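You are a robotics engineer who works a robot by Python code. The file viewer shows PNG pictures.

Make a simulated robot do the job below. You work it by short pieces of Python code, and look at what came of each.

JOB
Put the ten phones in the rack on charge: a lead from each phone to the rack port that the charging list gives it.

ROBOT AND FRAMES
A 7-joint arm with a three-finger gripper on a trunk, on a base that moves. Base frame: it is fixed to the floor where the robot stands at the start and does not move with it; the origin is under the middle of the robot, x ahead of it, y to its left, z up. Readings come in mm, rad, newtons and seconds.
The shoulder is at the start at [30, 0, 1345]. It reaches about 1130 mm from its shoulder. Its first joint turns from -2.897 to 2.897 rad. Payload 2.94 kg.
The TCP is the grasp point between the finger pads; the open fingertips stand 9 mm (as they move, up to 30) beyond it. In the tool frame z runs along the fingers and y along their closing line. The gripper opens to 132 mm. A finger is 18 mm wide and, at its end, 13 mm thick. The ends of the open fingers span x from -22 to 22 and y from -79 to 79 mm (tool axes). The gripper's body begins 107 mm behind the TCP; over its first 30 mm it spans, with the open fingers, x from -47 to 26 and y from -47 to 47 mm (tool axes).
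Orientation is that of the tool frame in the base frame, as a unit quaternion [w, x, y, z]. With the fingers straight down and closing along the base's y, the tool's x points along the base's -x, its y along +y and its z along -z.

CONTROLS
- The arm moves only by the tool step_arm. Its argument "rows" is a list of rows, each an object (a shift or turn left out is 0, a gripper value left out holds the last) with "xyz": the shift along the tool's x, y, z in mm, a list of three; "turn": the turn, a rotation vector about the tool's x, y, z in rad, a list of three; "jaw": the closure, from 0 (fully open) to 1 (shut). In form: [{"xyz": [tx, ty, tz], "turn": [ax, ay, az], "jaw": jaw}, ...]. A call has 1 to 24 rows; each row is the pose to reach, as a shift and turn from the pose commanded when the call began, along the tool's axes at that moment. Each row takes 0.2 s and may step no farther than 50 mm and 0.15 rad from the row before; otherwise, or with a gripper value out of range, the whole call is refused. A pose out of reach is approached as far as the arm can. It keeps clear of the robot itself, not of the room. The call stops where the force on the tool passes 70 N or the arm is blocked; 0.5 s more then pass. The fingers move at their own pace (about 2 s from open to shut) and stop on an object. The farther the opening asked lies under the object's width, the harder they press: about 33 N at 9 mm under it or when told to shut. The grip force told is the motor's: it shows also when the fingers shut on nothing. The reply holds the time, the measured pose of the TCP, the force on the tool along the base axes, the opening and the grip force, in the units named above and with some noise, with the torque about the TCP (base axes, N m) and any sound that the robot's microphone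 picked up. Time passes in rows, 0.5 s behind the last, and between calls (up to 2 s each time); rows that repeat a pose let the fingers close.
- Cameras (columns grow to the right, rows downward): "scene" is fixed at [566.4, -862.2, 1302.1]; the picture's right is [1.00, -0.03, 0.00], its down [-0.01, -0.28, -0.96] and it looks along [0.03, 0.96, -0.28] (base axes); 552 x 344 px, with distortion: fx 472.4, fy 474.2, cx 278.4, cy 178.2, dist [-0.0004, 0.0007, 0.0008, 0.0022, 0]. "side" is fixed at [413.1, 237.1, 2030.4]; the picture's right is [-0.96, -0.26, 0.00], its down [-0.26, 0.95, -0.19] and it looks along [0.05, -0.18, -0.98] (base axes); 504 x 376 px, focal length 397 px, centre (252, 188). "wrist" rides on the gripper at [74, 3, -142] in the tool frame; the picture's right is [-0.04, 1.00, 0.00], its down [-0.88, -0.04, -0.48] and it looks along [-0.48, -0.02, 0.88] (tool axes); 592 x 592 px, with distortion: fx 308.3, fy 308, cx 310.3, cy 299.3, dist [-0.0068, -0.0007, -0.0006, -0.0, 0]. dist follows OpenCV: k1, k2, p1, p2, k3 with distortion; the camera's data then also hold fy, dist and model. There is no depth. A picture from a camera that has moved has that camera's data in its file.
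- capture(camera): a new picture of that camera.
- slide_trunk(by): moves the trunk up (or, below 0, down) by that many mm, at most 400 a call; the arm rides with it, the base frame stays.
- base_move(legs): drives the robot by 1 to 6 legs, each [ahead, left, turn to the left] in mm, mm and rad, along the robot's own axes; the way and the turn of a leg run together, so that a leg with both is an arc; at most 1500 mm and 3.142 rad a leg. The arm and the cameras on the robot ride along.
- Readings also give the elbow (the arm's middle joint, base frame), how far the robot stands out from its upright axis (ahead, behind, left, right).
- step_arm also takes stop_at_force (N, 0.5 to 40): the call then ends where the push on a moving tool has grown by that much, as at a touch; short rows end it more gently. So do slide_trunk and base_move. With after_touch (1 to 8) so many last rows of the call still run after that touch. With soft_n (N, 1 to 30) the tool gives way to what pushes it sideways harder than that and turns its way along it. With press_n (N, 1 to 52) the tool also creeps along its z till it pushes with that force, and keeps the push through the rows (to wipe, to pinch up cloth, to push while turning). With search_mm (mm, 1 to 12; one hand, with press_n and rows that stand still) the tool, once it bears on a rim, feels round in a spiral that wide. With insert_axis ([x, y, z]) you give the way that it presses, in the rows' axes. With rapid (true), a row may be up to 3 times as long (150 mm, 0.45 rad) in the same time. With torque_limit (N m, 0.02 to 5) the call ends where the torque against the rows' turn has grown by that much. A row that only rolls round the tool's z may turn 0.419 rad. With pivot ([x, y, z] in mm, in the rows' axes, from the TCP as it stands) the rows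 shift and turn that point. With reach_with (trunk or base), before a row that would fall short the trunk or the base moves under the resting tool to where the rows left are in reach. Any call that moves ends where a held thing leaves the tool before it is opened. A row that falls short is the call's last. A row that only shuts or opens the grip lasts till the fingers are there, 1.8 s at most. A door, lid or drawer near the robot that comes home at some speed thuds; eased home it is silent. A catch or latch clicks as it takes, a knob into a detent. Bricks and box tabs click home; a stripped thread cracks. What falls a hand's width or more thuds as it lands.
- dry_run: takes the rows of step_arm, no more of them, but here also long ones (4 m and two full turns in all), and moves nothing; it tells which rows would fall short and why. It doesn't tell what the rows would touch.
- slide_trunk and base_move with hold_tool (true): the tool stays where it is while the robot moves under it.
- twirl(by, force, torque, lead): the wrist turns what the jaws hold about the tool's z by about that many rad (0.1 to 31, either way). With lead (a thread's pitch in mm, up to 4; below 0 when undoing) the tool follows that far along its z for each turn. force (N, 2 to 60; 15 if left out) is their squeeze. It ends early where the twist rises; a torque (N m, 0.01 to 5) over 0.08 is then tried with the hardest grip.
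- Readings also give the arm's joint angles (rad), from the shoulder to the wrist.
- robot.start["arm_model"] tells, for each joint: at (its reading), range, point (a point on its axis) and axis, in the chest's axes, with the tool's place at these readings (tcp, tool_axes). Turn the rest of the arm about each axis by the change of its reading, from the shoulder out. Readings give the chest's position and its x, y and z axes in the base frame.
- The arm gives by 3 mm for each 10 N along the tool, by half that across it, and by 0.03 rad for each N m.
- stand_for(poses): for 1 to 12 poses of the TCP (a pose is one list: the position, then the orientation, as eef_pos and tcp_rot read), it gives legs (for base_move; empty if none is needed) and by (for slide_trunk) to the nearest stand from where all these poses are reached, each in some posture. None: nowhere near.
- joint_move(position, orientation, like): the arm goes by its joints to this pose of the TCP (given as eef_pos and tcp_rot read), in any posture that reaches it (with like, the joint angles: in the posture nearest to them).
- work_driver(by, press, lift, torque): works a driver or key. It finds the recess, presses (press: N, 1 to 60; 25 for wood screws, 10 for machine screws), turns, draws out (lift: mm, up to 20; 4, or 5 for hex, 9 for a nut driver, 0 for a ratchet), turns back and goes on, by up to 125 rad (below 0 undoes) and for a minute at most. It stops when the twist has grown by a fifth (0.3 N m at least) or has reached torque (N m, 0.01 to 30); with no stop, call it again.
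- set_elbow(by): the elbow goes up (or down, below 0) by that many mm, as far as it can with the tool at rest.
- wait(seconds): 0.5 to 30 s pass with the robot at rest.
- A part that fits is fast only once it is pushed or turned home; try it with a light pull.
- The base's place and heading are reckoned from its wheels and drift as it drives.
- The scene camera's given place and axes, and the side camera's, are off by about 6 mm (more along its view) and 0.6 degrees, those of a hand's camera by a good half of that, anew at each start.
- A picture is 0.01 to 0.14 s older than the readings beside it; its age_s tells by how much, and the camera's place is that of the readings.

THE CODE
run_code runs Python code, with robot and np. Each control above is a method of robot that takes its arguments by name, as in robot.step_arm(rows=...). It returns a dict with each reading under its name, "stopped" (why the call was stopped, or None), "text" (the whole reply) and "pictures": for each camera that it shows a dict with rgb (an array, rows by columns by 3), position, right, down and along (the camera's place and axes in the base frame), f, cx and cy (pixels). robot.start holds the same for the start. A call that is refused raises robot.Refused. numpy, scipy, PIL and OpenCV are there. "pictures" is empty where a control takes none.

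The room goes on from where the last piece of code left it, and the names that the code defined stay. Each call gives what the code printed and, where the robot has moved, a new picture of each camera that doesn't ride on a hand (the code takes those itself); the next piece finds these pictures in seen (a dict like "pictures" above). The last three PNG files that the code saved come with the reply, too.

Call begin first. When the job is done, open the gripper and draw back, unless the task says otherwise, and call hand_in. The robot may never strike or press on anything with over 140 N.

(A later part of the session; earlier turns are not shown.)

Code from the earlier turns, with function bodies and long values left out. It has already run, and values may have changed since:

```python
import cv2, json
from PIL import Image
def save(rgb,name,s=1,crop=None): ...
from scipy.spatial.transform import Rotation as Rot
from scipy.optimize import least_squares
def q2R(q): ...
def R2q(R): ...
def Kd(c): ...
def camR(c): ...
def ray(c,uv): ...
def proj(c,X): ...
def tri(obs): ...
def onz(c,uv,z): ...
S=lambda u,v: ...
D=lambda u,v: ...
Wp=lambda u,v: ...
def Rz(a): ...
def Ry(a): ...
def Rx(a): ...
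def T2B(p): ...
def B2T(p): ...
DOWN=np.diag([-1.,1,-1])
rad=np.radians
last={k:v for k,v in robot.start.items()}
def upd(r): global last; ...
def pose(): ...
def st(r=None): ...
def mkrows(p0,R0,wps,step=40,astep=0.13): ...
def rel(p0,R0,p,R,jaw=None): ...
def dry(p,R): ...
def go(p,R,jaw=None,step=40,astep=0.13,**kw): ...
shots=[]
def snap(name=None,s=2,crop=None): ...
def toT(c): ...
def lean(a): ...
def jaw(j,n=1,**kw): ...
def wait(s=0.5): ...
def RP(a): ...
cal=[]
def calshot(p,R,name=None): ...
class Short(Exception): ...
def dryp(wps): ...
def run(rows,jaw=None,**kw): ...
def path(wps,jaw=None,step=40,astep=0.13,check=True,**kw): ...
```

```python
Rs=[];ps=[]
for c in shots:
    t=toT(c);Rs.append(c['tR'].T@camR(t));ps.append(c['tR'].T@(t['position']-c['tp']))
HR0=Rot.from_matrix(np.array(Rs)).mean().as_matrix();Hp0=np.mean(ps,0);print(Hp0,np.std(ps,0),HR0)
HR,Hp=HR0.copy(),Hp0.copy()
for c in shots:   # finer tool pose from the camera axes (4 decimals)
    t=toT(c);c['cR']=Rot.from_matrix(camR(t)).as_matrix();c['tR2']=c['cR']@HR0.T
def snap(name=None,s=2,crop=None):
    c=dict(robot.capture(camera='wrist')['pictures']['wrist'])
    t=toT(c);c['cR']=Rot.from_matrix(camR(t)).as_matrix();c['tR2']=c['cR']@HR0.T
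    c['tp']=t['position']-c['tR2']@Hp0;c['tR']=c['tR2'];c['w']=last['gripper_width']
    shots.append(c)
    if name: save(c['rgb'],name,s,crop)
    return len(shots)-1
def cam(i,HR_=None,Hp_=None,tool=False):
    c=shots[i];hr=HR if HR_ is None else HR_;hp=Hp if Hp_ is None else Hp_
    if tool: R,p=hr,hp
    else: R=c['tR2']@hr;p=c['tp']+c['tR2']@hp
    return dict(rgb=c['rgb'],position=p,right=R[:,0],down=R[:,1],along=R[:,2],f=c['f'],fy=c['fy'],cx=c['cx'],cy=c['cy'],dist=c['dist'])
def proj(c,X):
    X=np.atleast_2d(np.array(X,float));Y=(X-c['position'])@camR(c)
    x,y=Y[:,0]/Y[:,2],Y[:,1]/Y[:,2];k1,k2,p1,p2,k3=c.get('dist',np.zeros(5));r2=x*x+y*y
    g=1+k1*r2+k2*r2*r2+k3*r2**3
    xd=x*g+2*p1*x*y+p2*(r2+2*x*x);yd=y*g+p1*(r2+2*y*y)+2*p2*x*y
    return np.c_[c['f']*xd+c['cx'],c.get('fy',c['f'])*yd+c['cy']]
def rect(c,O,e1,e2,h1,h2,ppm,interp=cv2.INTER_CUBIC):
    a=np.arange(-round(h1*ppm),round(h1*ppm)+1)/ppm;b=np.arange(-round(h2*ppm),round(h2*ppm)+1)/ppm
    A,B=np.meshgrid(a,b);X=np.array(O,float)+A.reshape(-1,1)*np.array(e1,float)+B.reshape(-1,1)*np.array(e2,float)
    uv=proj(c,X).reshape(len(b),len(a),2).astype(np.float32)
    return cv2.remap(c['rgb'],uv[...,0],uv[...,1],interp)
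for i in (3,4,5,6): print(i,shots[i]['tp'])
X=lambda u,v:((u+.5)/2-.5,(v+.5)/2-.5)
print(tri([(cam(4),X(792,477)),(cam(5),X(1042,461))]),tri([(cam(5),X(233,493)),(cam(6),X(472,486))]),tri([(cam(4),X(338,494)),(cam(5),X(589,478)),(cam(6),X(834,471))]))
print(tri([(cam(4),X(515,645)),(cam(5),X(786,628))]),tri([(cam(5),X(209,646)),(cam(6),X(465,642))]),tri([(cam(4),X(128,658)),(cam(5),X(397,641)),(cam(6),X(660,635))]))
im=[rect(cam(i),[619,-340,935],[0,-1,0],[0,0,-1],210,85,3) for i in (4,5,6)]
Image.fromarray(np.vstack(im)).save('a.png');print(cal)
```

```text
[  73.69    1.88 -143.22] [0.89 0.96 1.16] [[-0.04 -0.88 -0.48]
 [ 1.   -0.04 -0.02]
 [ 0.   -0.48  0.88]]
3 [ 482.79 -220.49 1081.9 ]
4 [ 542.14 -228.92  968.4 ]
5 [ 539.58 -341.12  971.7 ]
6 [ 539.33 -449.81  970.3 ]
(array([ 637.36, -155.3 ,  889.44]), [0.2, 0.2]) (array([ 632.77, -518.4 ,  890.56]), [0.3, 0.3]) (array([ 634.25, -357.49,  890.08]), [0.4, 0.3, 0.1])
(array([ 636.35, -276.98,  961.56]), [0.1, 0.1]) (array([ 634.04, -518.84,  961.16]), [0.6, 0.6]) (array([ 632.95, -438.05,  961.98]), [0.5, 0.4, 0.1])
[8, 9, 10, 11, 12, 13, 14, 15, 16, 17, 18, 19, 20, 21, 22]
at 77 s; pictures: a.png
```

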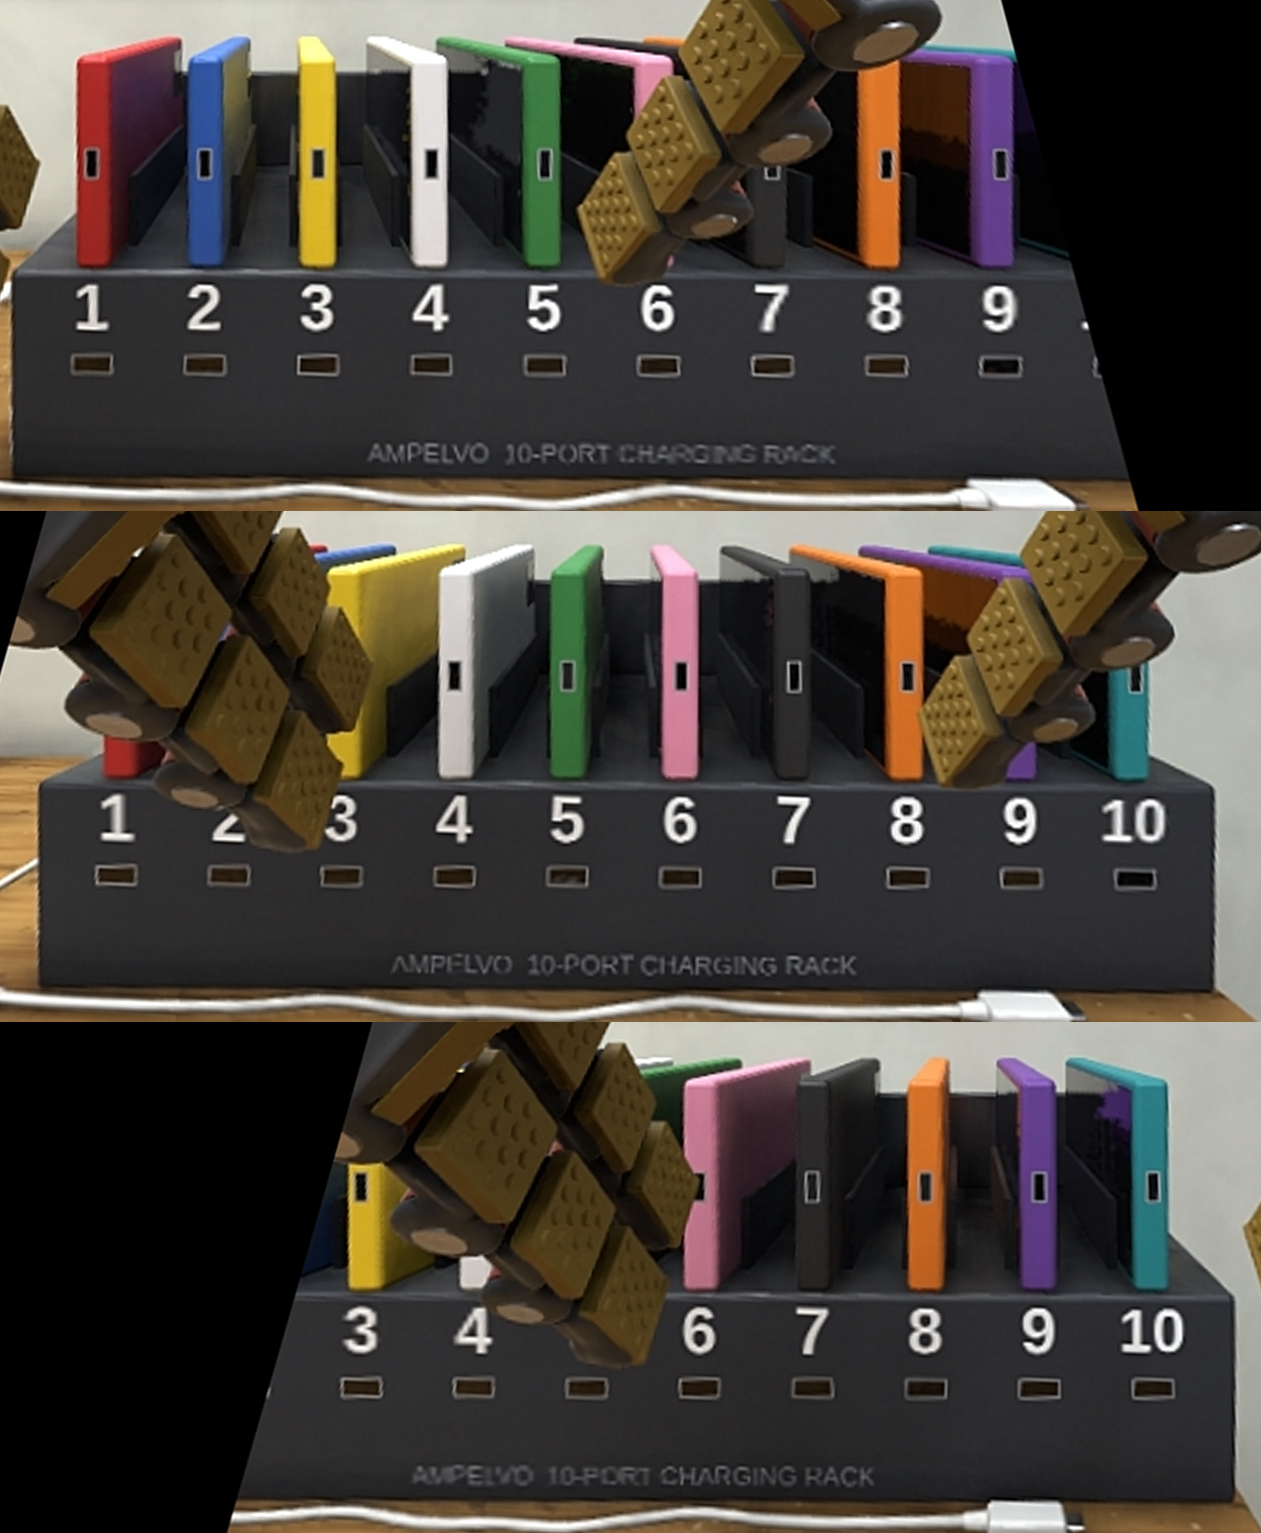

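```python
for c in shots:
    if 'tp0' not in c:
        c['tp0']=c['tp'].copy();c['tp']=B2T(c['position'])-c['tR2']@Hp0
for i,c in enumerate(shots): print(i,c['tp']-c['tp0'],np.degrees(Rot.from_matrix(c['tR'].T@c['tR2']).as_rotvec()))
from scipy.ndimage import gaussian_filter
PA=np.array([[636.5-0.45*k,-156-40.2*k,890] for k in range(10)]);PC=PA+[0,0,71.5]
def portfit(i,P,kind,rng=5,ppm=6):
    c=cam(i)
    uv=proj(c,P)[0]
    if (P-c['position'])@c['along']<20 or not(8<uv[0]<584 and 8<uv[1]<455): return None
    w,h=(13.0,5.6) if kind=='A' else (3.8,9.0)   # rim centre line
    mw,mh=(w/2+2.2,h/2+2.2) if kind=='A' else (w/2+1.8,h/2+2.2)
    im=rect(c,P,[0,-1,0],[0,0,-1],mw+rng,mh+rng,ppm).astype(np.float32)
    a=np.arange(-round(mw*ppm),round(mw*ppm)+1)/ppm;b=np.arange(-round(mh*ppm),round(mh*ppm)+1)/ppm
    A,B=np.meshgrid(a,b);d=np.maximum(abs(A)-w/2,abs(B)-h/2)
    J=np.array([proj(c,P+e)[0]-uv for e in([0,1,0],[0,0,1])]);sg=np.clip(0.55/np.linalg.norm(J,axis=1),0.2,1.5)*ppm
    inner=gaussian_filter((d<-0.4)*1.,sg[::-1]);rim=gaussian_filter((abs(d)<=0.4)*1.,sg[::-1])
    Q,_=np.linalg.qr(np.c_[np.ones(d.size),inner.ravel(),rim.ravel()])
    g=im.mean(2) if kind=='A' else im.mean(2)
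    cs=[cv2.matchTemplate(g,Q[:,k].reshape(d.shape).astype(np.float32),cv2.TM_CCORR) for k in range(3)]
    tot=cv2.matchTemplate(g*g,np.ones(d.shape,np.float32),cv2.TM_CCORR)-cs[0]**2
    s=(cs[1]**2+cs[2]**2)/np.maximum(tot,1)
    s[cs[2]*np.sign(Q[:,2]@rim.ravel())<-0.15*np.sqrt(np.maximum(tot,1))]=0
    y,x=np.unravel_index(s.argmax(),s.shape)
    if not(0<x<s.shape[1]-1 and 0<y<s.shape[0]-1): return None
    sub=lambda m,c0,p:0.5*(m-p)/(m-2*c0+p)
    dx=(x+sub(*s[y,x-1:x+2])-(s.shape[1]-1)/2)/ppm;dy=(y+sub(*s[y-1:y+2,x])-(s.shape[0]-1)/2)/ppm
    Pn=P+[0,-dx,-dy]
    return Pn,proj(c,Pn)[0],float(s.max())
def detect(ids,rng,thr=0.6):
    ob=[]
    for i in ids:
        for kind,PP in(('A',PA),('C',PC)):
            for k in range(10):
                f=portfit(i,PP[k],kind,rng)
                if f and f[2]>thr: ob.append((i,k+(10 if kind=='C' else 0),f[1],f[2],f[0]))
    return ob
ob=detect(range(len(shots)),7)
for i in range(len(shots)):
    o=[x for x in ob if x[0]==i]
    if o: print(i,len(o),np.median([x[4]-np.r_[PA,PC][x[1]] for x in o],0),np.std([x[4]-np.r_[PA,PC][x[1]] for x in o],0),np.mean([x[3] for x in o]).round(2))
```

```text
0 [0.59 0.36 1.55] [-0.14 -0.03 -0.06]
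1 [ 0.53 -1.6   0.65] [0.03 0.02 0.04]
2 [-0.31  2.91  1.19] [0.03 0.13 0.04]
3 [ 0.77 -0.12  0.66] [-0.04 -0.02 -0.05]
4 [-0.19 -1.64  0.37] [ 0.13  0.05 -0.03]
5 [ 0.   -0.12  1.15] [0.11 0.01 0.17]
6 [0.95 0.76 1.72] [ 0.07  0.03 -0.01]
7 [ 0.16 -1.56 -0.67] [ 0.02 -0.04  0.07]
8 [-0.88 -0.83 -0.3 ] [ 0.14 -0.04 -0.05]
9 [ 0.58 -0.17 -1.4 ] [-0.06  0.08 -0.  ]
10 [ 0.79 -0.34  0.6 ] [ 0.11  0.09 -0.  ]
11 [-0.17  0.81  1.39] [-0.12  0.01 -0.01]
12 [-1.12  0.27 -0.8 ] [-0.11 -0.02  0.01]
13 [-0.58 -0.25 -0.25] [0.01 0.02 0.01]
14 [-0.47 -1.4   0.63] [ 0.13 -0.06  0.01]
15 [-0.49 -0.36  0.85] [0.05 0.02 0.  ]
16 [ 0.46 -2.69  0.22] [-0.03 -0.02  0.03]
17 [ 0.1  -2.04 -0.47] [-0.19 -0.07 -0.04]
18 [-0.16 -3.01 -0.43] [ 0.13 -0.1   0.2 ]
19 [-0.48 -0.67 -0.75] [-0.01  0.04 -0.03]
20 [-0.67  0.95 -0.22] [-0.1  -0.02 -0.15]
21 [0.45 0.27 1.61] [ 0.01 -0.05 -0.16]
22 [0.27 0.55 1.3 ] [-0.17 -0.03  0.01]
0 15 [ 0.   -0.7  -1.57] [0.   0.71 1.46] 0.8
1 7 [ 0.   -4.72 -3.07] [0.   0.56 0.87] 0.77
3 17 [ 0.   -1.77  0.53] [0.   0.49 1.36] 0.82
4 14 [ 0.   -2.06  0.54] [0.   0.45 0.35] 0.75
5 15 [ 0.   -0.92  1.1 ] [0.   0.43 0.54] 0.71
6 12 [0.   0.07 2.31] [0.   0.33 0.75] 0.74
7 6 [ 0.   -2.56 -0.44] [0.   0.18 0.41] 0.86
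8 12 [ 0.   -1.84 -1.32] [0.   0.8  1.04] 0.78
9 7 [0.   0.05 0.77] [0.   0.2  0.23] 0.75
10 12 [ 0.   -0.33  1.22] [0.   0.42 2.12] 0.75
11 16 [0.   0.21 1.03] [0.   0.82 1.59] 0.79
12 17 [ 0.   -0.38  0.4 ] [0.   0.52 1.11] 0.77
13 17 [ 0.   -1.5   1.22] [0.   0.28 1.24] 0.77
14 17 [ 0.   -2.34  1.29] [0.   0.32 1.11] 0.78
15 10 [ 0.   -3.26  1.34] [0.   0.35 1.18] 0.83
16 6 [ 0.   -2.24  3.22] [0.   0.67 0.97] 0.77
17 3 [ 0.   -2.93  1.35] [0.   0.23 0.18] 0.8
18 8 [ 0.   -3.28  2.81] [0.   1.21 0.81] 0.8
19 11 [ 0.   -3.55 -0.77] [0.   0.36 0.92] 0.81
20 11 [ 0.   -0.56 -2.09] [0.   0.65 1.9 ] 0.77
21 12 [0.   2.1  1.48] [0.   0.63 1.3 ] 0.73
22 11 [ 0.   -0.75 -0.53] [0.   0.43 1.93] 0.78
at 77 s; pictures: none, as the robot has not moved
```

```python
def BA(ob,key,sp=1.0,sr=0.1,X0=None):
    ids=sorted(set(o[0] for o in ob));n=len(ids)
    oi={i:[o for o in ob if o[0]==i] for i in ids}
    pk={i:np.array([o[1] for o in oi[i]]) for i in ids};uv={i:np.array([o[2] for o in oi[i]]) for i in ids}
    def un(x): return HR0@Rot.from_rotvec(rad(x[:3])).as_matrix(),Hp0+x[3:6],x[6:66].reshape(20,3),x[66:].reshape(n,6)
    def f(x):
        hr,hp,Pt,dv=un(x);res=[]
        for j,i in enumerate(ids):
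            c=shots[i];tR=Rot.from_rotvec(rad(dv[j,3:])).as_matrix()@c['tR2']
            tp=(c[key] if key!='mean' else (c['tp']+c['tp0'])/2)+dv[j,:3];R=tR@hr
            cc=dict(c,position=tp+tR@hp,right=R[:,0],down=R[:,1],along=R[:,2])
            e=(proj(cc,Pt[pk[i]])-uv[i]).ravel()/0.15
            res.append(np.sign(e)*np.sqrt(2*4*(np.sqrt(1+e*e/4)-1)))
        return np.r_[np.concatenate(res),dv[:,:3].ravel()/sp,dv[:,3:].ravel()/sr,x[:3]/0.5,x[3:6]/4]
    x0=np.r_[np.zeros(6),np.r_[PA,PC].ravel(),np.zeros(6*n)]
    s=least_squares(f,x0,max_nfev=30);hr,hp,Pt,dv=un(s.x)
    cov=np.linalg.inv(s.jac.T@s.jac)
    print(key,'cost',round(s.cost,1),'nobs',len(ob),'HE',s.x[:6],'sd',np.sqrt(np.diag(cov))[:6],'dv sd',dv.std(0))
    return hr,hp,Pt,dict(zip(ids,dv))
for key in('tp','tp0','mean'): out=BA(ob,key)
print(out[2])
for i,d in out[3].items(): print(i,d)
```

```text
Traceback (most recent call last):
  File "code13", line 21, in <module>
    for key in('tp','tp0','mean'): out=BA(ob,key)
                                       ~~^^^^^^^^
  File "code13", line 18, in BA
    cov=np.linalg.inv(s.jac.T@s.jac)
numpy.linalg.LinAlgError: Singular matrix
at 77 s; pictures: none, as the robot has not moved
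```

```python
print([sum(o[1]==k for o in ob) for k in range(20)])
def BA(ob,key,sp=1.0,sr=0.1,X0=None):
    ids=sorted(set(o[0] for o in ob));n=len(ids)
    oi={i:[o for o in ob if o[0]==i] for i in ids}
    pk={i:np.array([o[1] for o in oi[i]]) for i in ids};uv={i:np.array([o[2] for o in oi[i]]) for i in ids}
    def un(x): return HR0@Rot.from_rotvec(rad(x[:3])).as_matrix(),Hp0+x[3:6],x[6:66].reshape(20,3),x[66:].reshape(n,6)
    x0=np.r_[np.zeros(6),np.r_[PA,PC].ravel(),np.zeros(6*n)]
    def f(x):
        hr,hp,Pt,dv=un(x);res=[]
        for j,i in enumerate(ids):
            c=shots[i];tR=Rot.from_rotvec(rad(dv[j,3:])).as_matrix()@c['tR2']
            tp=(c[key] if key!='mean' else (c['tp']+c['tp0'])/2)+dv[j,:3];R=tR@hr
            cc=dict(c,position=tp+tR@hp,right=R[:,0],down=R[:,1],along=R[:,2])
            e=(proj(cc,Pt[pk[i]])-uv[i]).ravel()/0.15
            res.append(e/(1+e*e/9)**0.25)
        return np.r_[np.concatenate(res),dv[:,:3].ravel()/sp,dv[:,3:].ravel()/sr,x[:3]/0.5,x[3:6]/4,(x-x0)[6:66]/30]
    s=least_squares(f,x0,max_nfev=30);hr,hp,Pt,dv=un(s.x)
    cov=np.linalg.pinv(s.jac.T@s.jac)
    print(key,'cost',round(s.cost,1),'nobs',len(ob),'HE',s.x[:6],'sd',np.sqrt(np.diag(cov))[:6],'dv sd',dv.std(0))
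    return hr,hp,Pt,dict(zip(ids,dv))
for key in('tp','tp0','mean'): out=BA(ob,key)
print(out[2])
for i,d in out[3].items(): print(i,d)
```

```text
[11, 12, 11, 13, 13, 14, 19, 17, 17, 15, 5, 9, 7, 0, 15, 16, 12, 19, 17, 14]
tp cost 651.1 nobs 256 HE [ 0.05  0.25 -0.   -0.26 -1.62 -2.1 ] sd [0.07 0.05 0.07 0.72 0.45 0.58] dv sd [0.54 0.62 0.51 0.07 0.05 0.06]
tp0 cost 650.9 nobs 256 HE [ 0.03  0.24 -0.03  0.02 -0.2  -1.56] sd [0.07 0.05 0.07 0.72 0.45 0.58] dv sd [0.51 0.55 0.61 0.07 0.05 0.05]
mean cost 646.8 nobs 256 HE [ 0.04  0.25 -0.02 -0.12 -0.91 -1.83] sd [0.07 0.05 0.07 0.72 0.45 0.58] dv sd [0.44 0.46 0.43 0.07 0.05 0.05]
[[ 631.97 -157.15  892.89]
 [ 632.35 -196.98  892.65]
 [ 632.56 -236.97  892.49]
 [ 632.4  -277.13  892.62]
 [ 632.43 -317.22  892.54]
 [ 632.21 -357.27  892.5 ]
 [ 632.26 -397.38  892.49]
 [ 632.29 -437.42  892.47]
 [ 632.33 -477.48  892.31]
 [ 632.51 -517.69  892.21]
 [ 631.97 -157.12  963.95]
 [ 631.78 -197.09  964.44]
 [ 634.5  -236.43  962.57]
 [ 635.15 -276.6   961.5 ]
 [ 632.42 -317.29  963.75]
 [ 632.4  -357.58  962.31]
 [ 632.31 -397.43  963.57]
 [ 632.09 -437.4   963.72]
 [ 632.27 -477.55  963.51]
 [ 632.27 -517.65  963.46]]
0 [ 0.35 -0.51  0.07 -0.03 -0.05  0.03]
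1 [-0.   -0.63 -1.2  -0.11 -0.01  0.11]
3 [-0.33  0.38 -0.09  0.05 -0.02 -0.04]
4 [ 0.45 -0.11  0.1   0.03 -0.    0.03]
5 [ 0.14  0.61  0.22 -0.09  0.01 -0.03]
6 [ 0.35 -0.11 -0.16  0.08  0.16 -0.05]
7 [-0.57 -0.06  0.09  0.    0.01  0.04]
8 [-0.36  0.71  0.33 -0.03 -0.01  0.06]
9 [ 0.45 -0.18 -0.58 -0.06 -0.01  0.02]
10 [-0.7  -0.49  0.36  0.11  0.02  0.07]
11 [ 0.33 -0.55  0.5   0.03 -0.   -0.04]
12 [-0.15 -0.13  0.08 -0.11  0.03 -0.04]
13 [-0.14  0.59 -0.64 -0.08 -0.06  0.01]
14 [ 0.15  0.85 -0.25 -0.03 -0.07 -0.05]
15 [0.01 0.48 0.34 0.12 0.02 0.06]
16 [ 0.41 -0.37 -0.34  0.1   0.   -0.05]
17 [ 0.71 -0.21  0.59  0.05 -0.01  0.01]
18 [-0.28  0.06 -0.42  0.04  0.    0.  ]
19 [ 0.73  0.46  0.44 -0.04 -0.05  0.06]
20 [-0.22  0.09  0.38 -0.03  0.03 -0.1 ]
21 [-0.92 -0.84 -0.12 -0.02 -0.05 -0.03]
22 [-0.37 -0.02  0.24  0.08  0.09 -0.06]
at 77 s; pictures: none, as the robot has not moved
```

```python
HR,Hp=out[0],out[1]
for i,c in enumerate(shots):
    c['tp']=(c['tp']+c['tp0'])/2
    if i in out[3]:
        d=out[3][i];c['tp']=c['tp']+d[:3];c['tR2']=Rot.from_rotvec(rad(d[3:])).as_matrix()@c['tR2']
def snap(name=None,s=2,crop=None):
    c=dict(robot.capture(camera='wrist')['pictures']['wrist'])
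    t=toT(c);c['cR']=Rot.from_matrix(camR(t)).as_matrix();R1=c['cR']@HR0.T
    p0,R0=pose();c['tp0']=p0
    c['tR2']=Rot.from_matrix(np.array([R1,R0])).mean().as_matrix()
    c['tp']=(t['position']-R1@Hp0+p0)/2;c['tR']=c['tR2'];c['w']=last['gripper_width']
    shots.append(c)
    if name: save(c['rgb'],name,s,crop)
    return len(shots)-1
PA=np.array([[632.3,-157.1-40.04*k,892.75-0.05*k] for k in range(10)]);PC=PA+[0,0,71.2]
# table height by texture agreement
for (i,j,O) in[(0,22,[470,-420]),(5,6,[520,-400]),(4,10,[530,-280]),(1,2,[440,60]),(9,22,[540,-480]),(10,21,[540,-270])]:
    best=[]
    for z in np.arange(840,860,0.5):
        a=rect(cam(i),O+[z],[0,-1,0],[-1,0,0],25,18,2).mean(2);b=rect(cam(j),O+[z],[0,-1,0],[-1,0,0],25,18,2).mean(2)
        a=a-gaussian_filter(a,6);b=b-gaussian_filter(b,6)
        best.append(((a*b).sum()/np.sqrt((a*a).sum()*(b*b).sum()),z))
    print(i,j,max(best))
ZT=848
def top(i,O,h1,h2,ppm,z=None,grid=50):
    z=ZT+4 if z is None else z
    im=rect(cam(i),[O[0],O[1],z],[0,-1,0],[-1,0,0],h1,h2,ppm).copy()
    if grid:
        for u in np.arange(np.ceil((O[0]-h2)/grid)*grid,O[0]+h2,grid):
            y=int(round((O[0]+h2-u)*ppm));cv2.line(im,(0,y),(12,y),(0,255,255),1);cv2.putText(im,str(int(u)),(14,y+4),0,0.45,(0,255,255),1)
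            for v in np.arange(np.ceil((O[1]-h1)/grid)*grid,O[1]+h1,grid):
                cv2.drawMarker(im,(int(round((O[1]+h1-v)*ppm)),y),(0,255,255),cv2.MARKER_CROSS,6,1)
        for v in np.arange(np.ceil((O[1]-h1)/grid)*grid,O[1]+h1,grid):
            x=int(round((O[1]+h1-v)*ppm));cv2.putText(im,str(int(v)),(x-16,im.shape[0]-6),0,0.45,(0,255,255),1)
    return im
Image.fromarray(top(0,[600,-280],300,250,2)).save('a.png')
Image.fromarray(top(1,[600,-50],300,250,2)).save('b.png')
Image.fromarray(top(2,[600,50],300,250,2)).save('c.png')
```

```text
0 22 (np.float64(0.9567893273446559), np.float64(857.0))
5 6 (np.float64(0.9681160128958461), np.float64(851.0))
4 10 (np.float64(0.9494996536971794), np.float64(851.5))
1 2 (np.float64(0.8444100220708759), np.float64(850.5))
9 22 (np.float64(0.9401030637119243), np.float64(851.5))
10 21 (np.float64(0.9633549379692293), np.float64(850.5))
at 77 s; pictures: a.png, b.png, c.png
```

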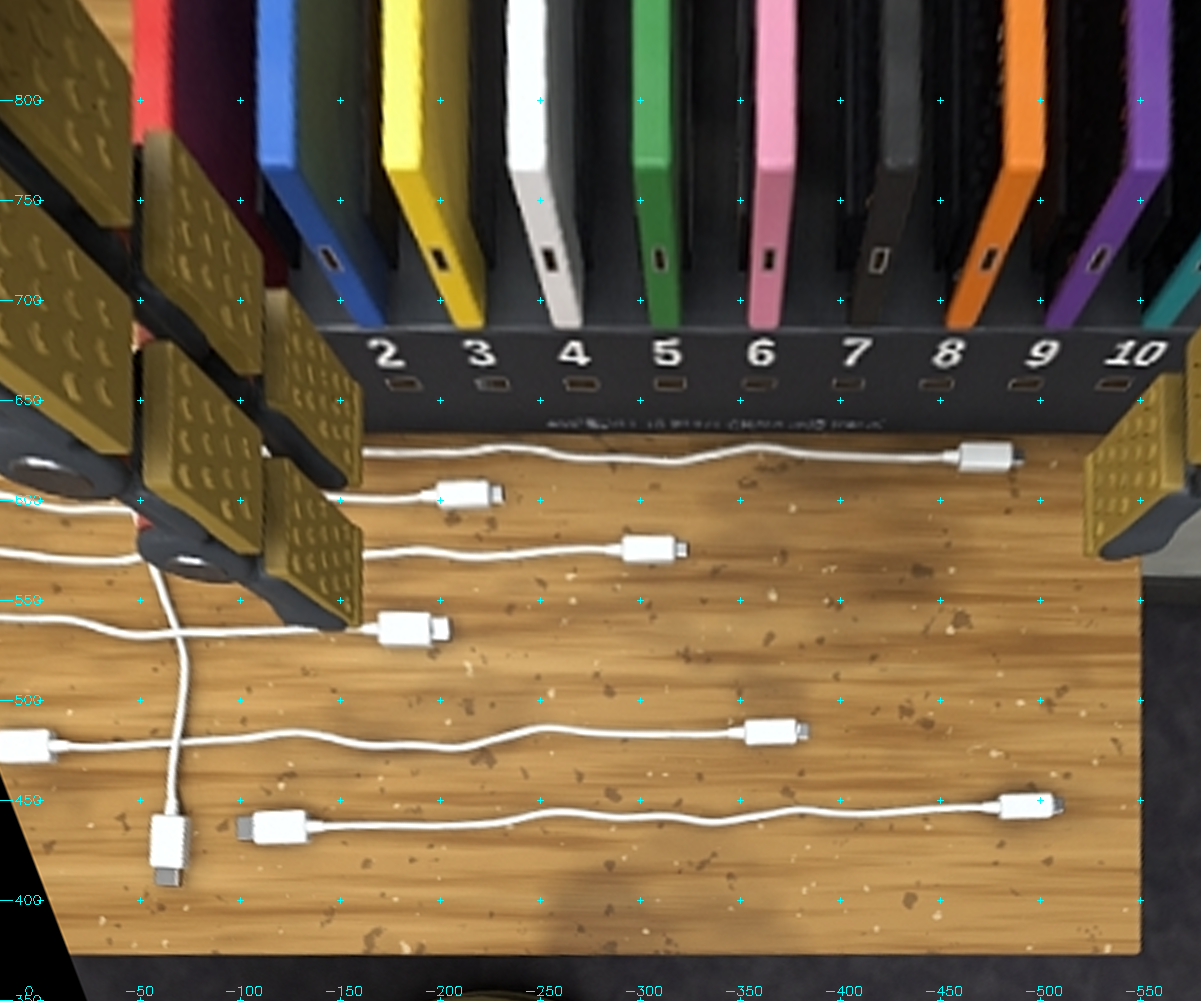

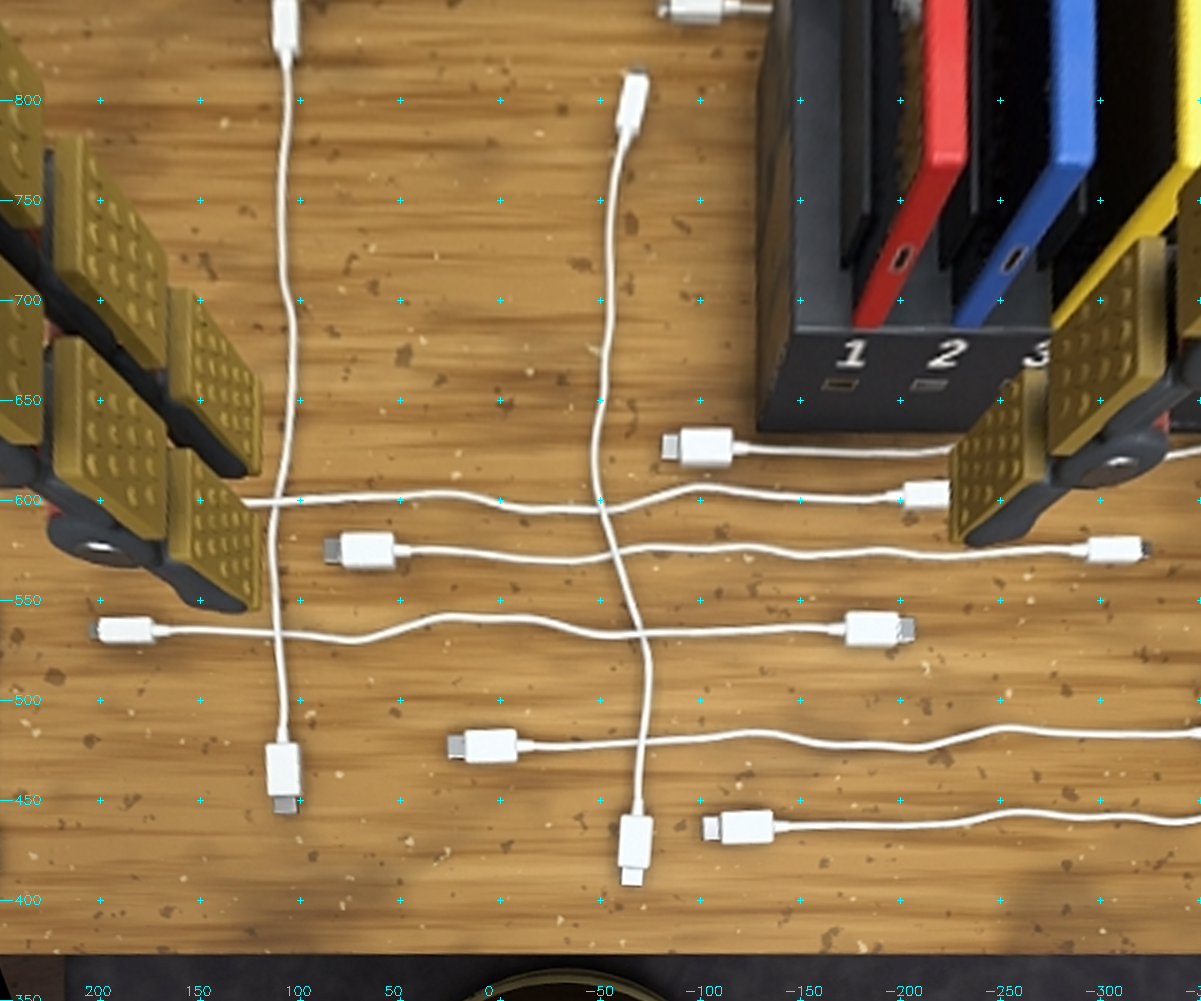

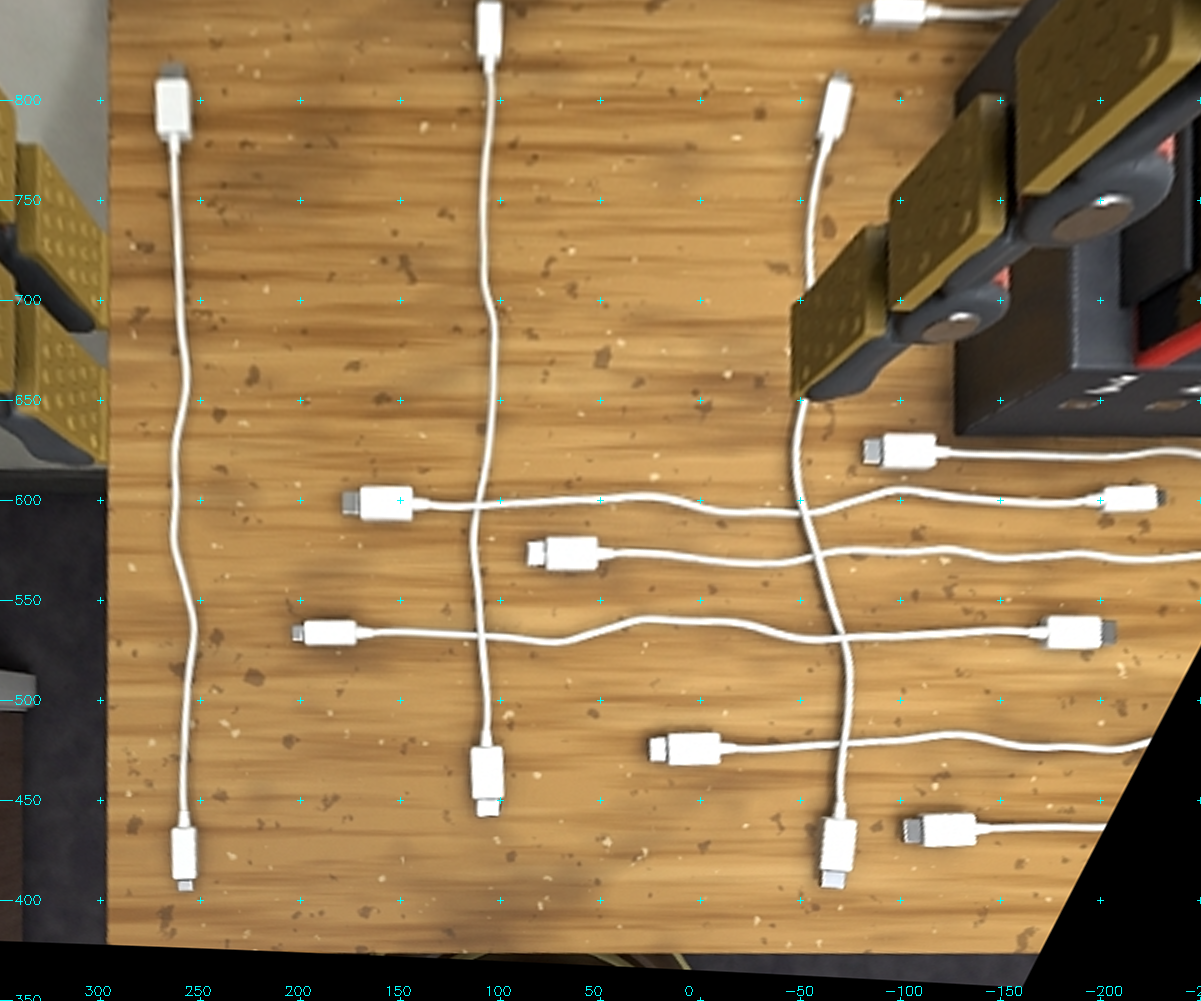

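```python
ZT=851.0
def yaw(a,l=0): return Rz(rad(a))@lean(l)   # plug tip direction a deg from +u toward +v
go([500,-365,925],DOWN);wait(0.6);iC1=snap()
go([530,-365,925],lean(35));wait(0.6);iC2=snap()
go([500,-190,925],DOWN);wait(0.6);iA0=snap()
go([580,-190,925],lean(35));wait(0.6);iA2=snap()
go([540,-60,925],DOWN);wait(0.6);iX1=snap('b.png')
go([540,110,925],DOWN);wait(0.6);iX2=snap('c.png')
def zoom(i,X,h=45,s=8,tool=False):
    c=cam(i,tool=tool);u,v=proj(c,X)[0];M=np.array([[s,0,(h-u)*s],[0,s,(h-v)*s]])
    return cv2.warpAffine(c['rgb'],M,(2*h*s,2*h*s),flags=cv2.INTER_CUBIC)
a=np.vstack([np.hstack([zoom(iC1,[484,-365,855]),zoom(iC2,[484,-365,855])]),np.hstack([zoom(iA0,[536,-185,855]),zoom(iA2,[536,-185,855])])])
Image.fromarray(a).save('a.png')
```

```text
at 95 s; pictures: scene, side, b.png, c.png, a.png
```

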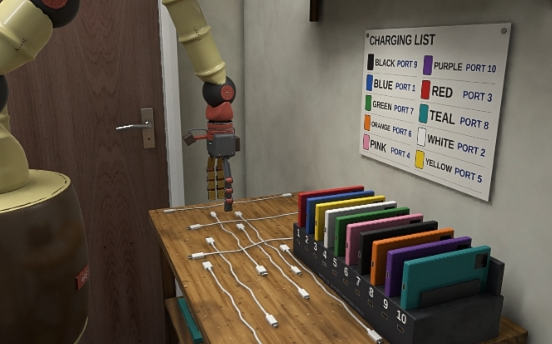

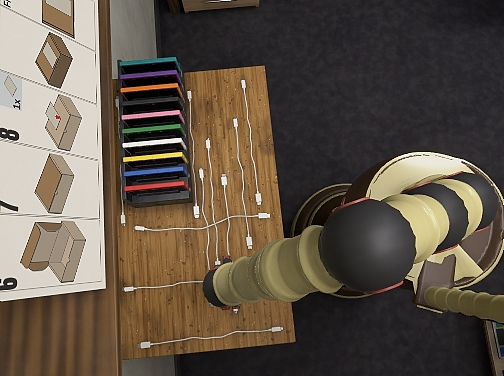

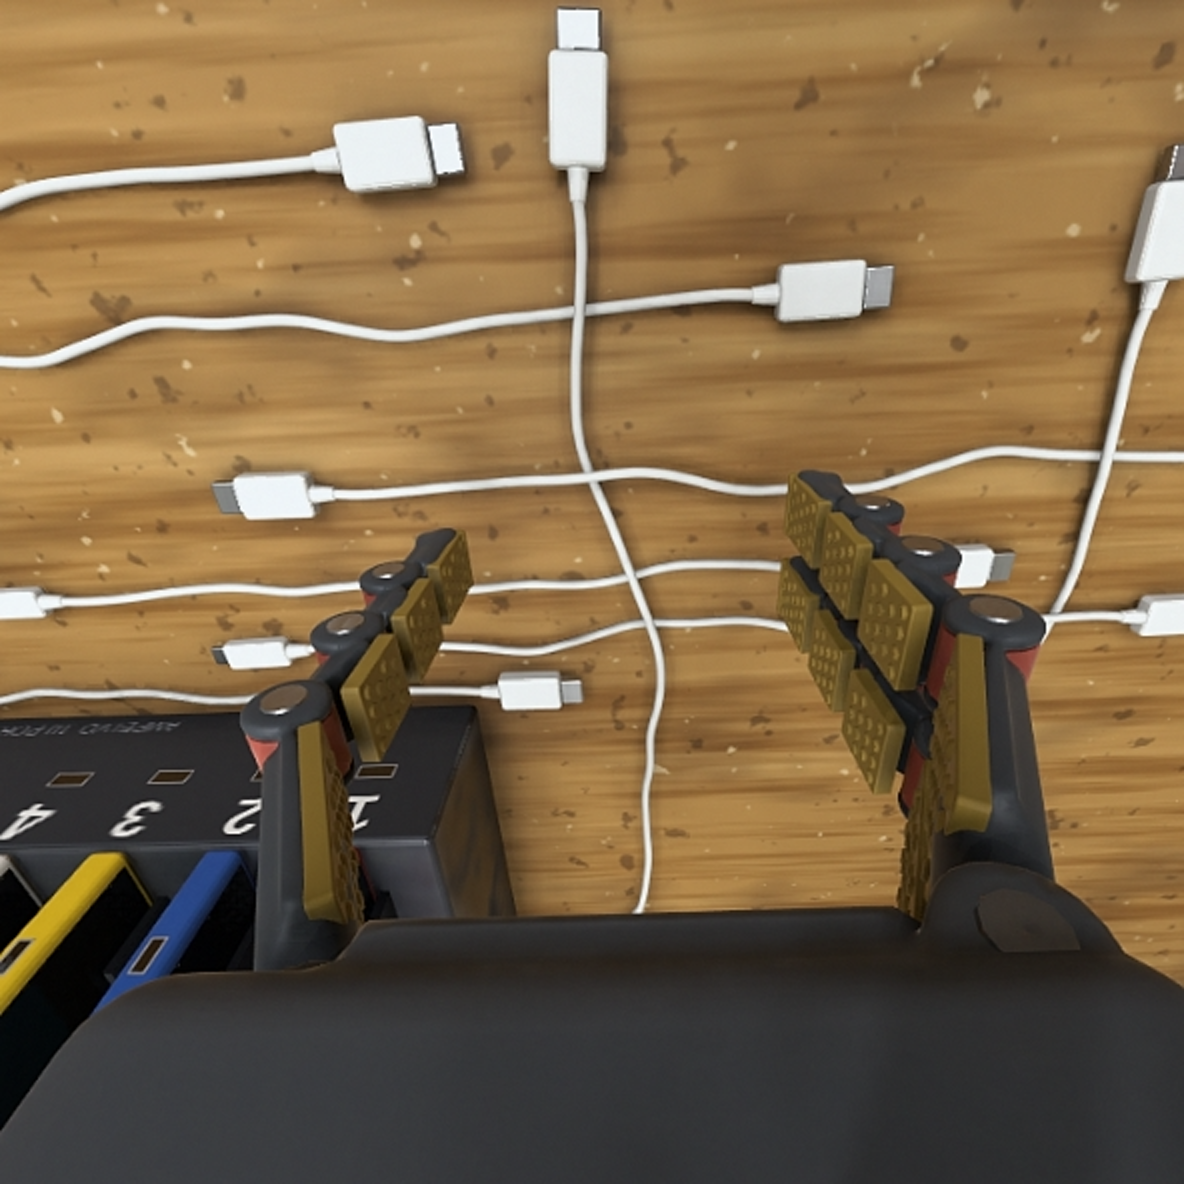

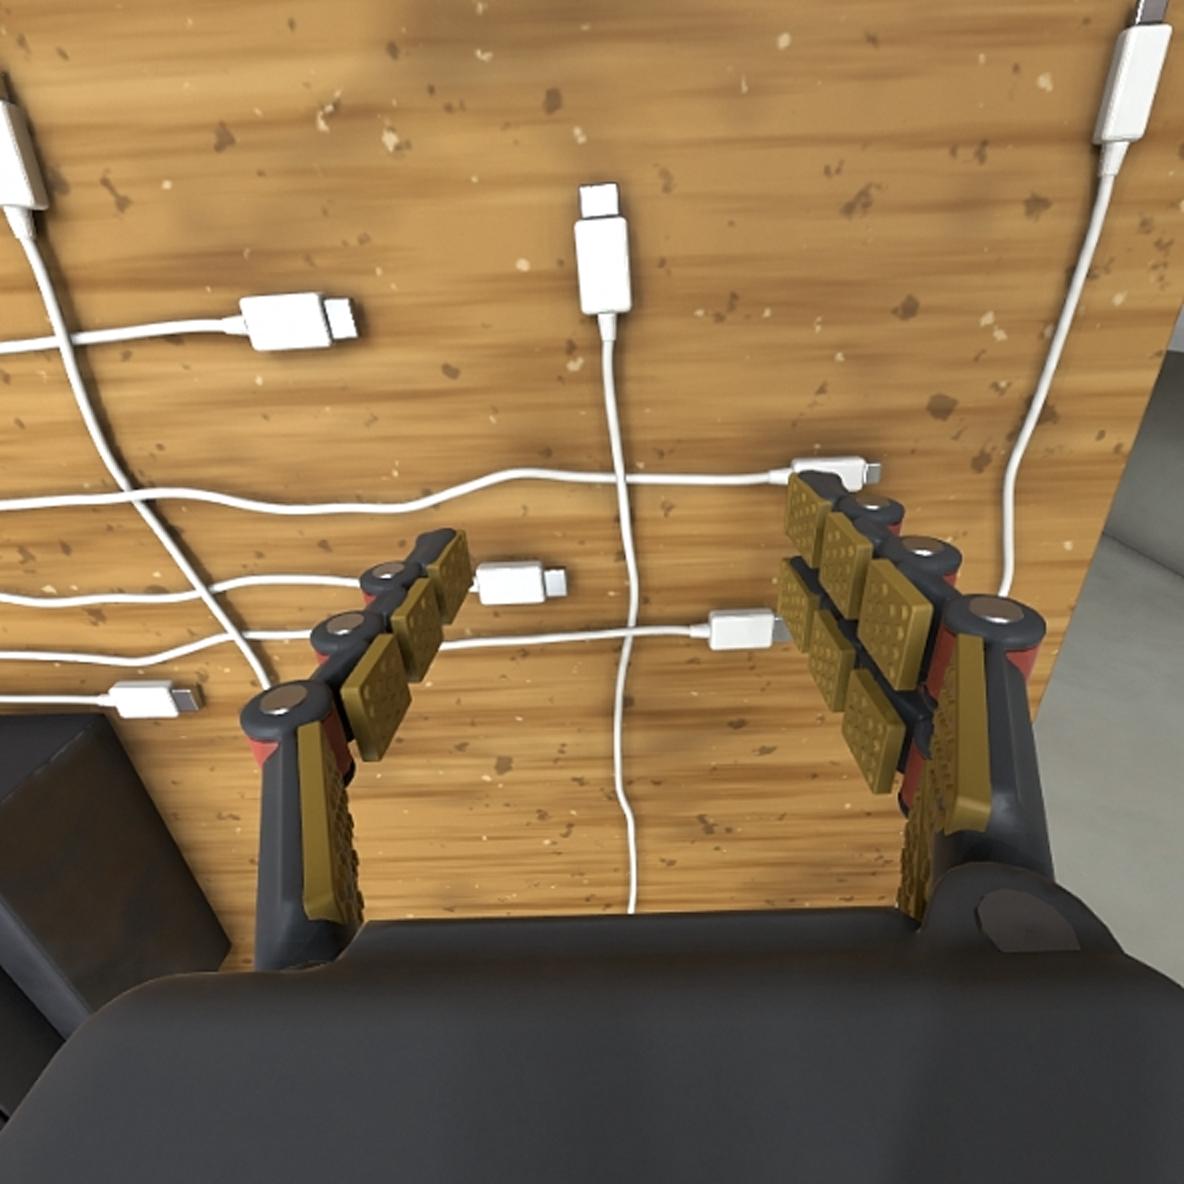

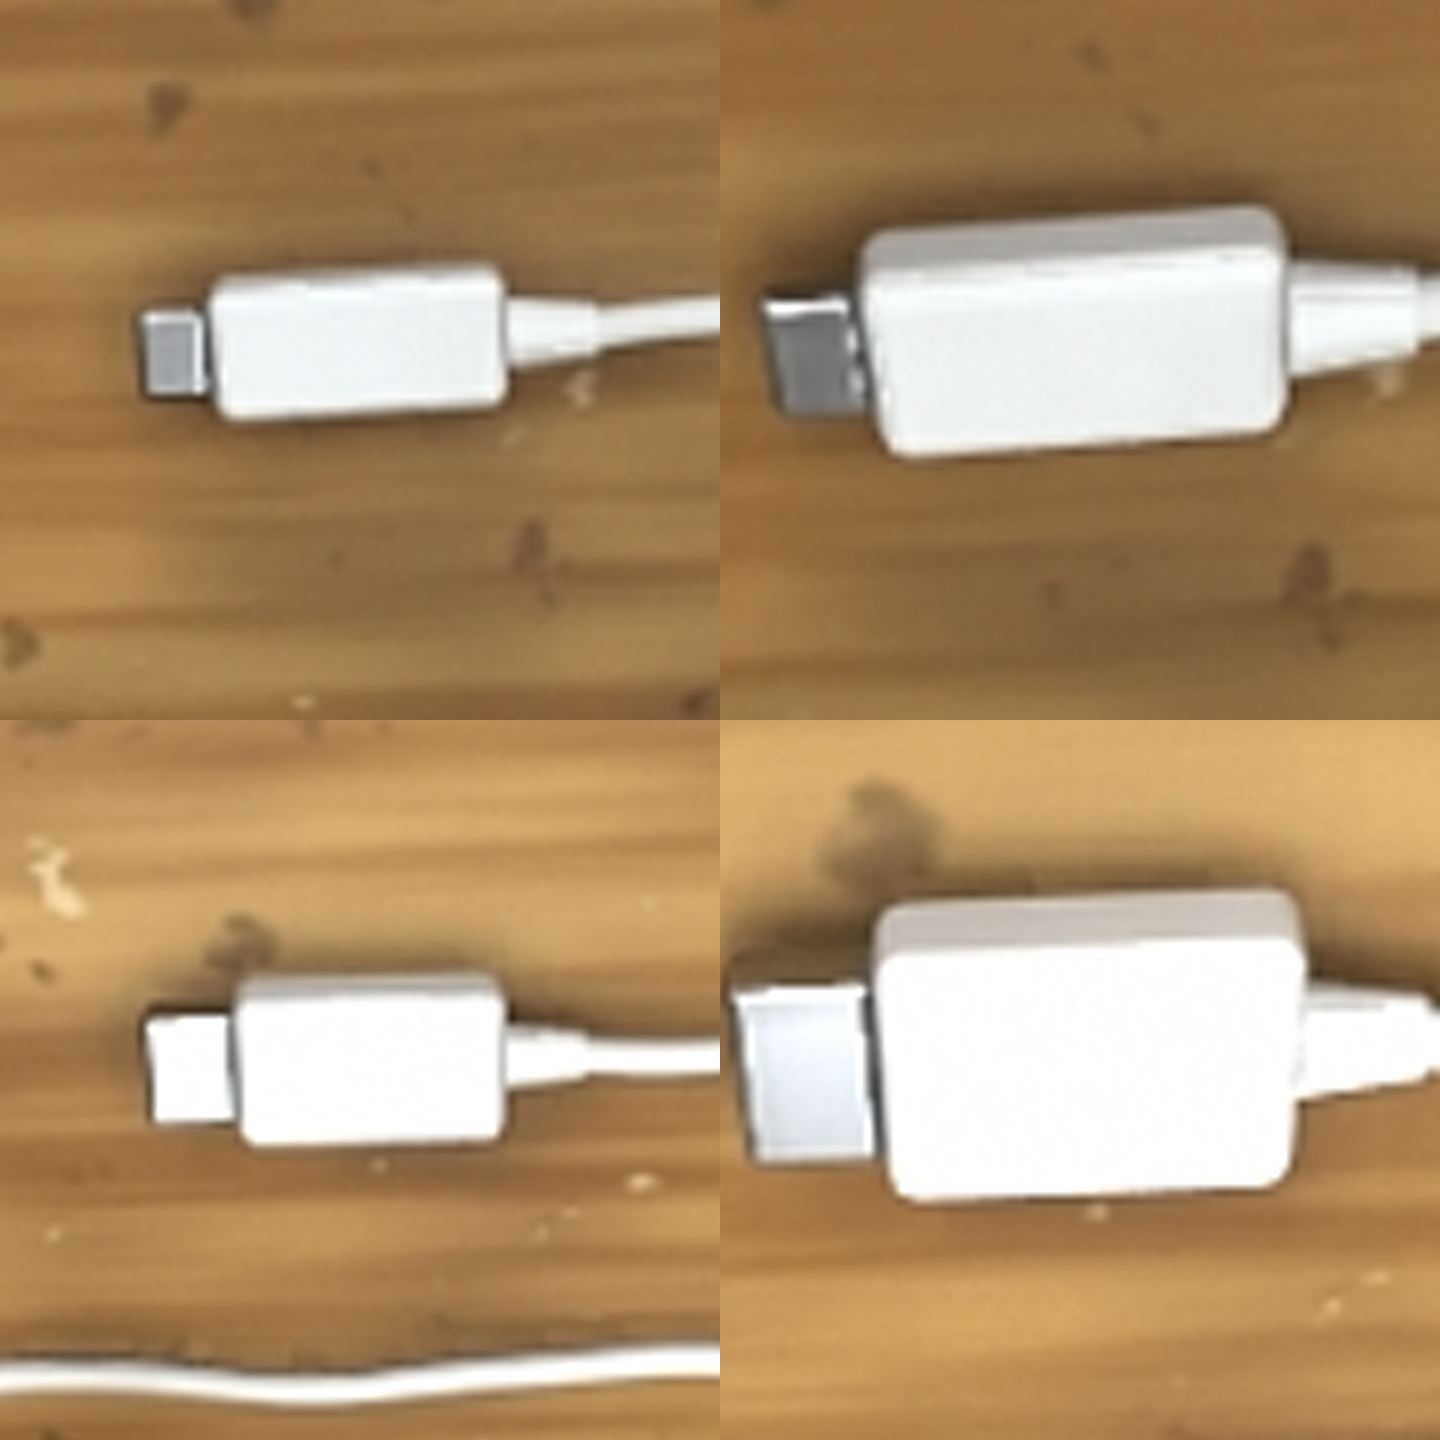

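```python
from scipy.ndimage import map_coordinates
from scipy.spatial import ConvexHull
import itertools
# plug frame: origin = centre of the body's front face, x toward tip, y width, z thickness
DIM={'A':dict(L=26,W=16,H=8,Ls=9,Ws=12,Hs=4.5),'C':dict(L=25,W=12,H=6.5,Ls=6.5,Ws=8.3,Hs=2.5)}
SPH=np.array([v for v in itertools.product([-1,0,1],repeat=3) if any(v)],float);SPH/=np.linalg.norm(SPH,axis=1)[:,None]
SG=np.array(list(itertools.product([-1,1],repeat=3)),float)
def bodypts(d,r=1.3):
    C=SG*(np.array([d['L'],d['W'],d['H']])/2-r)+[-d['L']/2,0,0]
    return np.array([c+r*s for c,g in zip(C,SG) for s in SPH if (s*g>=0).all()])
def shellpts(d): return SG*np.array([d['Ls'],d['Ws'],d['Hs']])/2+[d['Ls']/2,0,0]
def reliefpts(d): return SG*np.array([9,6.5,6.5])/2+[-d['L']-4.5,0,0]
def hull2(uv): return uv[ConvexHull(uv).vertices]
def inside(poly,pt,m=0): return cv2.pointPolygonTest(poly.astype(np.float32),(float(pt[0]),float(pt[1])),True)>-m
def edgepts(c,p,R,d,rng,mask=None):
    B=hull2(proj(c,p+bodypts(d)@R.T));ex=[hull2(proj(c,p+f(d)@R.T)) for f in(shellpts,reliefpts)]
    g=c['rgb'][...,2].astype(float);out=[]
    for a,b in zip(B,np.roll(B,-1,0)):
        l=np.linalg.norm(b-a)
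        if l<3: continue
        t=(b-a)/l;n=np.array([t[1],-t[0]])
        for s in np.arange(0.7,l-0.5,1.0):
            q=a+t*s
            if any(inside(e,q+n*1.2,0.6) for e in ex): continue
            if mask is not None and mask(q): continue
            k=np.arange(-rng-1,rng+1.01,0.25);pr=map_coordinates(g,[q[1]+n[1]*k,q[0]+n[0]*k],order=1,mode='nearest')
            gr=(pr[:-6]-pr[6:]);gr2=gr*np.clip((115-pr[6:])/30,0.3,1);j=gr2.argmax()
            if gr[j]<25: continue
            lo,hi=max(j-4,0),min(j+5,len(gr));j=lo+gr[lo:hi].argmax();lo,hi=max(j-3,0),min(j+4,len(gr));w=np.maximum(gr[lo:hi]-0.6*gr[j],0)
            out.append((q+n*(w@k[3:-3][lo:hi]/w.sum()),n))
    return out
def drawplug(im,c,p,R,d,f):
    for pts,col in((bodypts(d),(255,0,0)),(shellpts(d),(0,255,0))):
        cv2.polylines(im,[np.round(f(hull2(proj(c,p+pts@R.T)))*16).astype(np.int32)],True,col,1,cv2.LINE_AA,4)
def showfit(i,p,R,kind,h=45,s=6,tool=False):
    d=DIM[kind];X=p-R[:,0]*d['L']*0.35;im=zoom(i,X,h,s,tool);c=cam(i,tool=tool);u=proj(c,X)[0]
    drawplug(im,c,p,R,d,lambda q:(q-u+h)*s);return im
def fitgen(cams,model,x0,sig,rngs=(5,3,2,1.5),mask=None):
    x=np.array(x0,float);x0=x.copy();sig=np.array(sig,float)
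    for rng in rngs:
        E=[edgepts(c,*model(x),rng,mask) for c in cams]
        E=[(c,np.array([a for a,b in e]),np.array([b for a,b in e])) for c,e in zip(cams,E) if e]
        def f(x):
            p,R,d=model(x);W=p+bodypts(d)@R.T;r=[]
            for c,e,n in E:
                v=((proj(c,W)@n.T).max(0)-(e*n).sum(1))/0.3;r.append(v/(1+v*v/2)**0.35)
            return np.r_[np.concatenate(r),(x-x0)/sig]
        s=least_squares(f,x);x=s.x
    n=sum(len(e[1]) for e in E)
    return x,dict(n=n,rms=round(float(np.sqrt((s.fun[:n]**2).mean())*0.3),2))
ims=[]
for kind,ids,p0 in(('C',(iC1,iC2),[484,-377,-90]),('A',(iA0,iA2),[536,-197,-90])):
    def model(x):
        d=dict(DIM[kind],L=x[3],W=x[4],H=x[5]);return np.array([x[0],x[1],ZT+x[5]/2]),Rz(rad(x[2])),d
    for sub in(ids,ids[:1],ids[1:]):
        x,info=fitgen([cam(i) for i in sub],model,p0+[DIM[kind][k] for k in'LWH'],[10,10,10,5,5,5 if len(sub)>1 else 0.01]);print(kind,x,info)
        if len(sub)>1:
            DIM[kind].update(L=x[3],W=x[4],H=x[5]);ims.append(np.hstack([showfit(i,*model(x)[:2],kind,s=7) for i in ids]))
Image.fromarray(np.vstack(ims)).save('a.png')
```

```text
C [ 482.55 -377.7   -90.     24.9    11.      7.17] {'n': 152, 'rms': 0.2}
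C [ 482.62 -377.    -89.81   24.9    10.92    7.17] {'n': 62, 'rms': 0.18}
C [ 482.6  -377.71  -89.71   24.9    11.01    7.17] {'n': 90, 'rms': 0.16}
A [ 533.58 -197.22  -89.98   25.47   14.66    8.96] {'n': 163, 'rms': 0.18}
A [ 533.42 -196.86  -89.97   25.58   14.96    8.96] {'n': 64, 'rms': 0.11}
A [ 533.58 -197.11  -90.08   25.34   14.62    8.96] {'n': 99, 'rms': 0.11}
at 95 s; pictures: a.png
```

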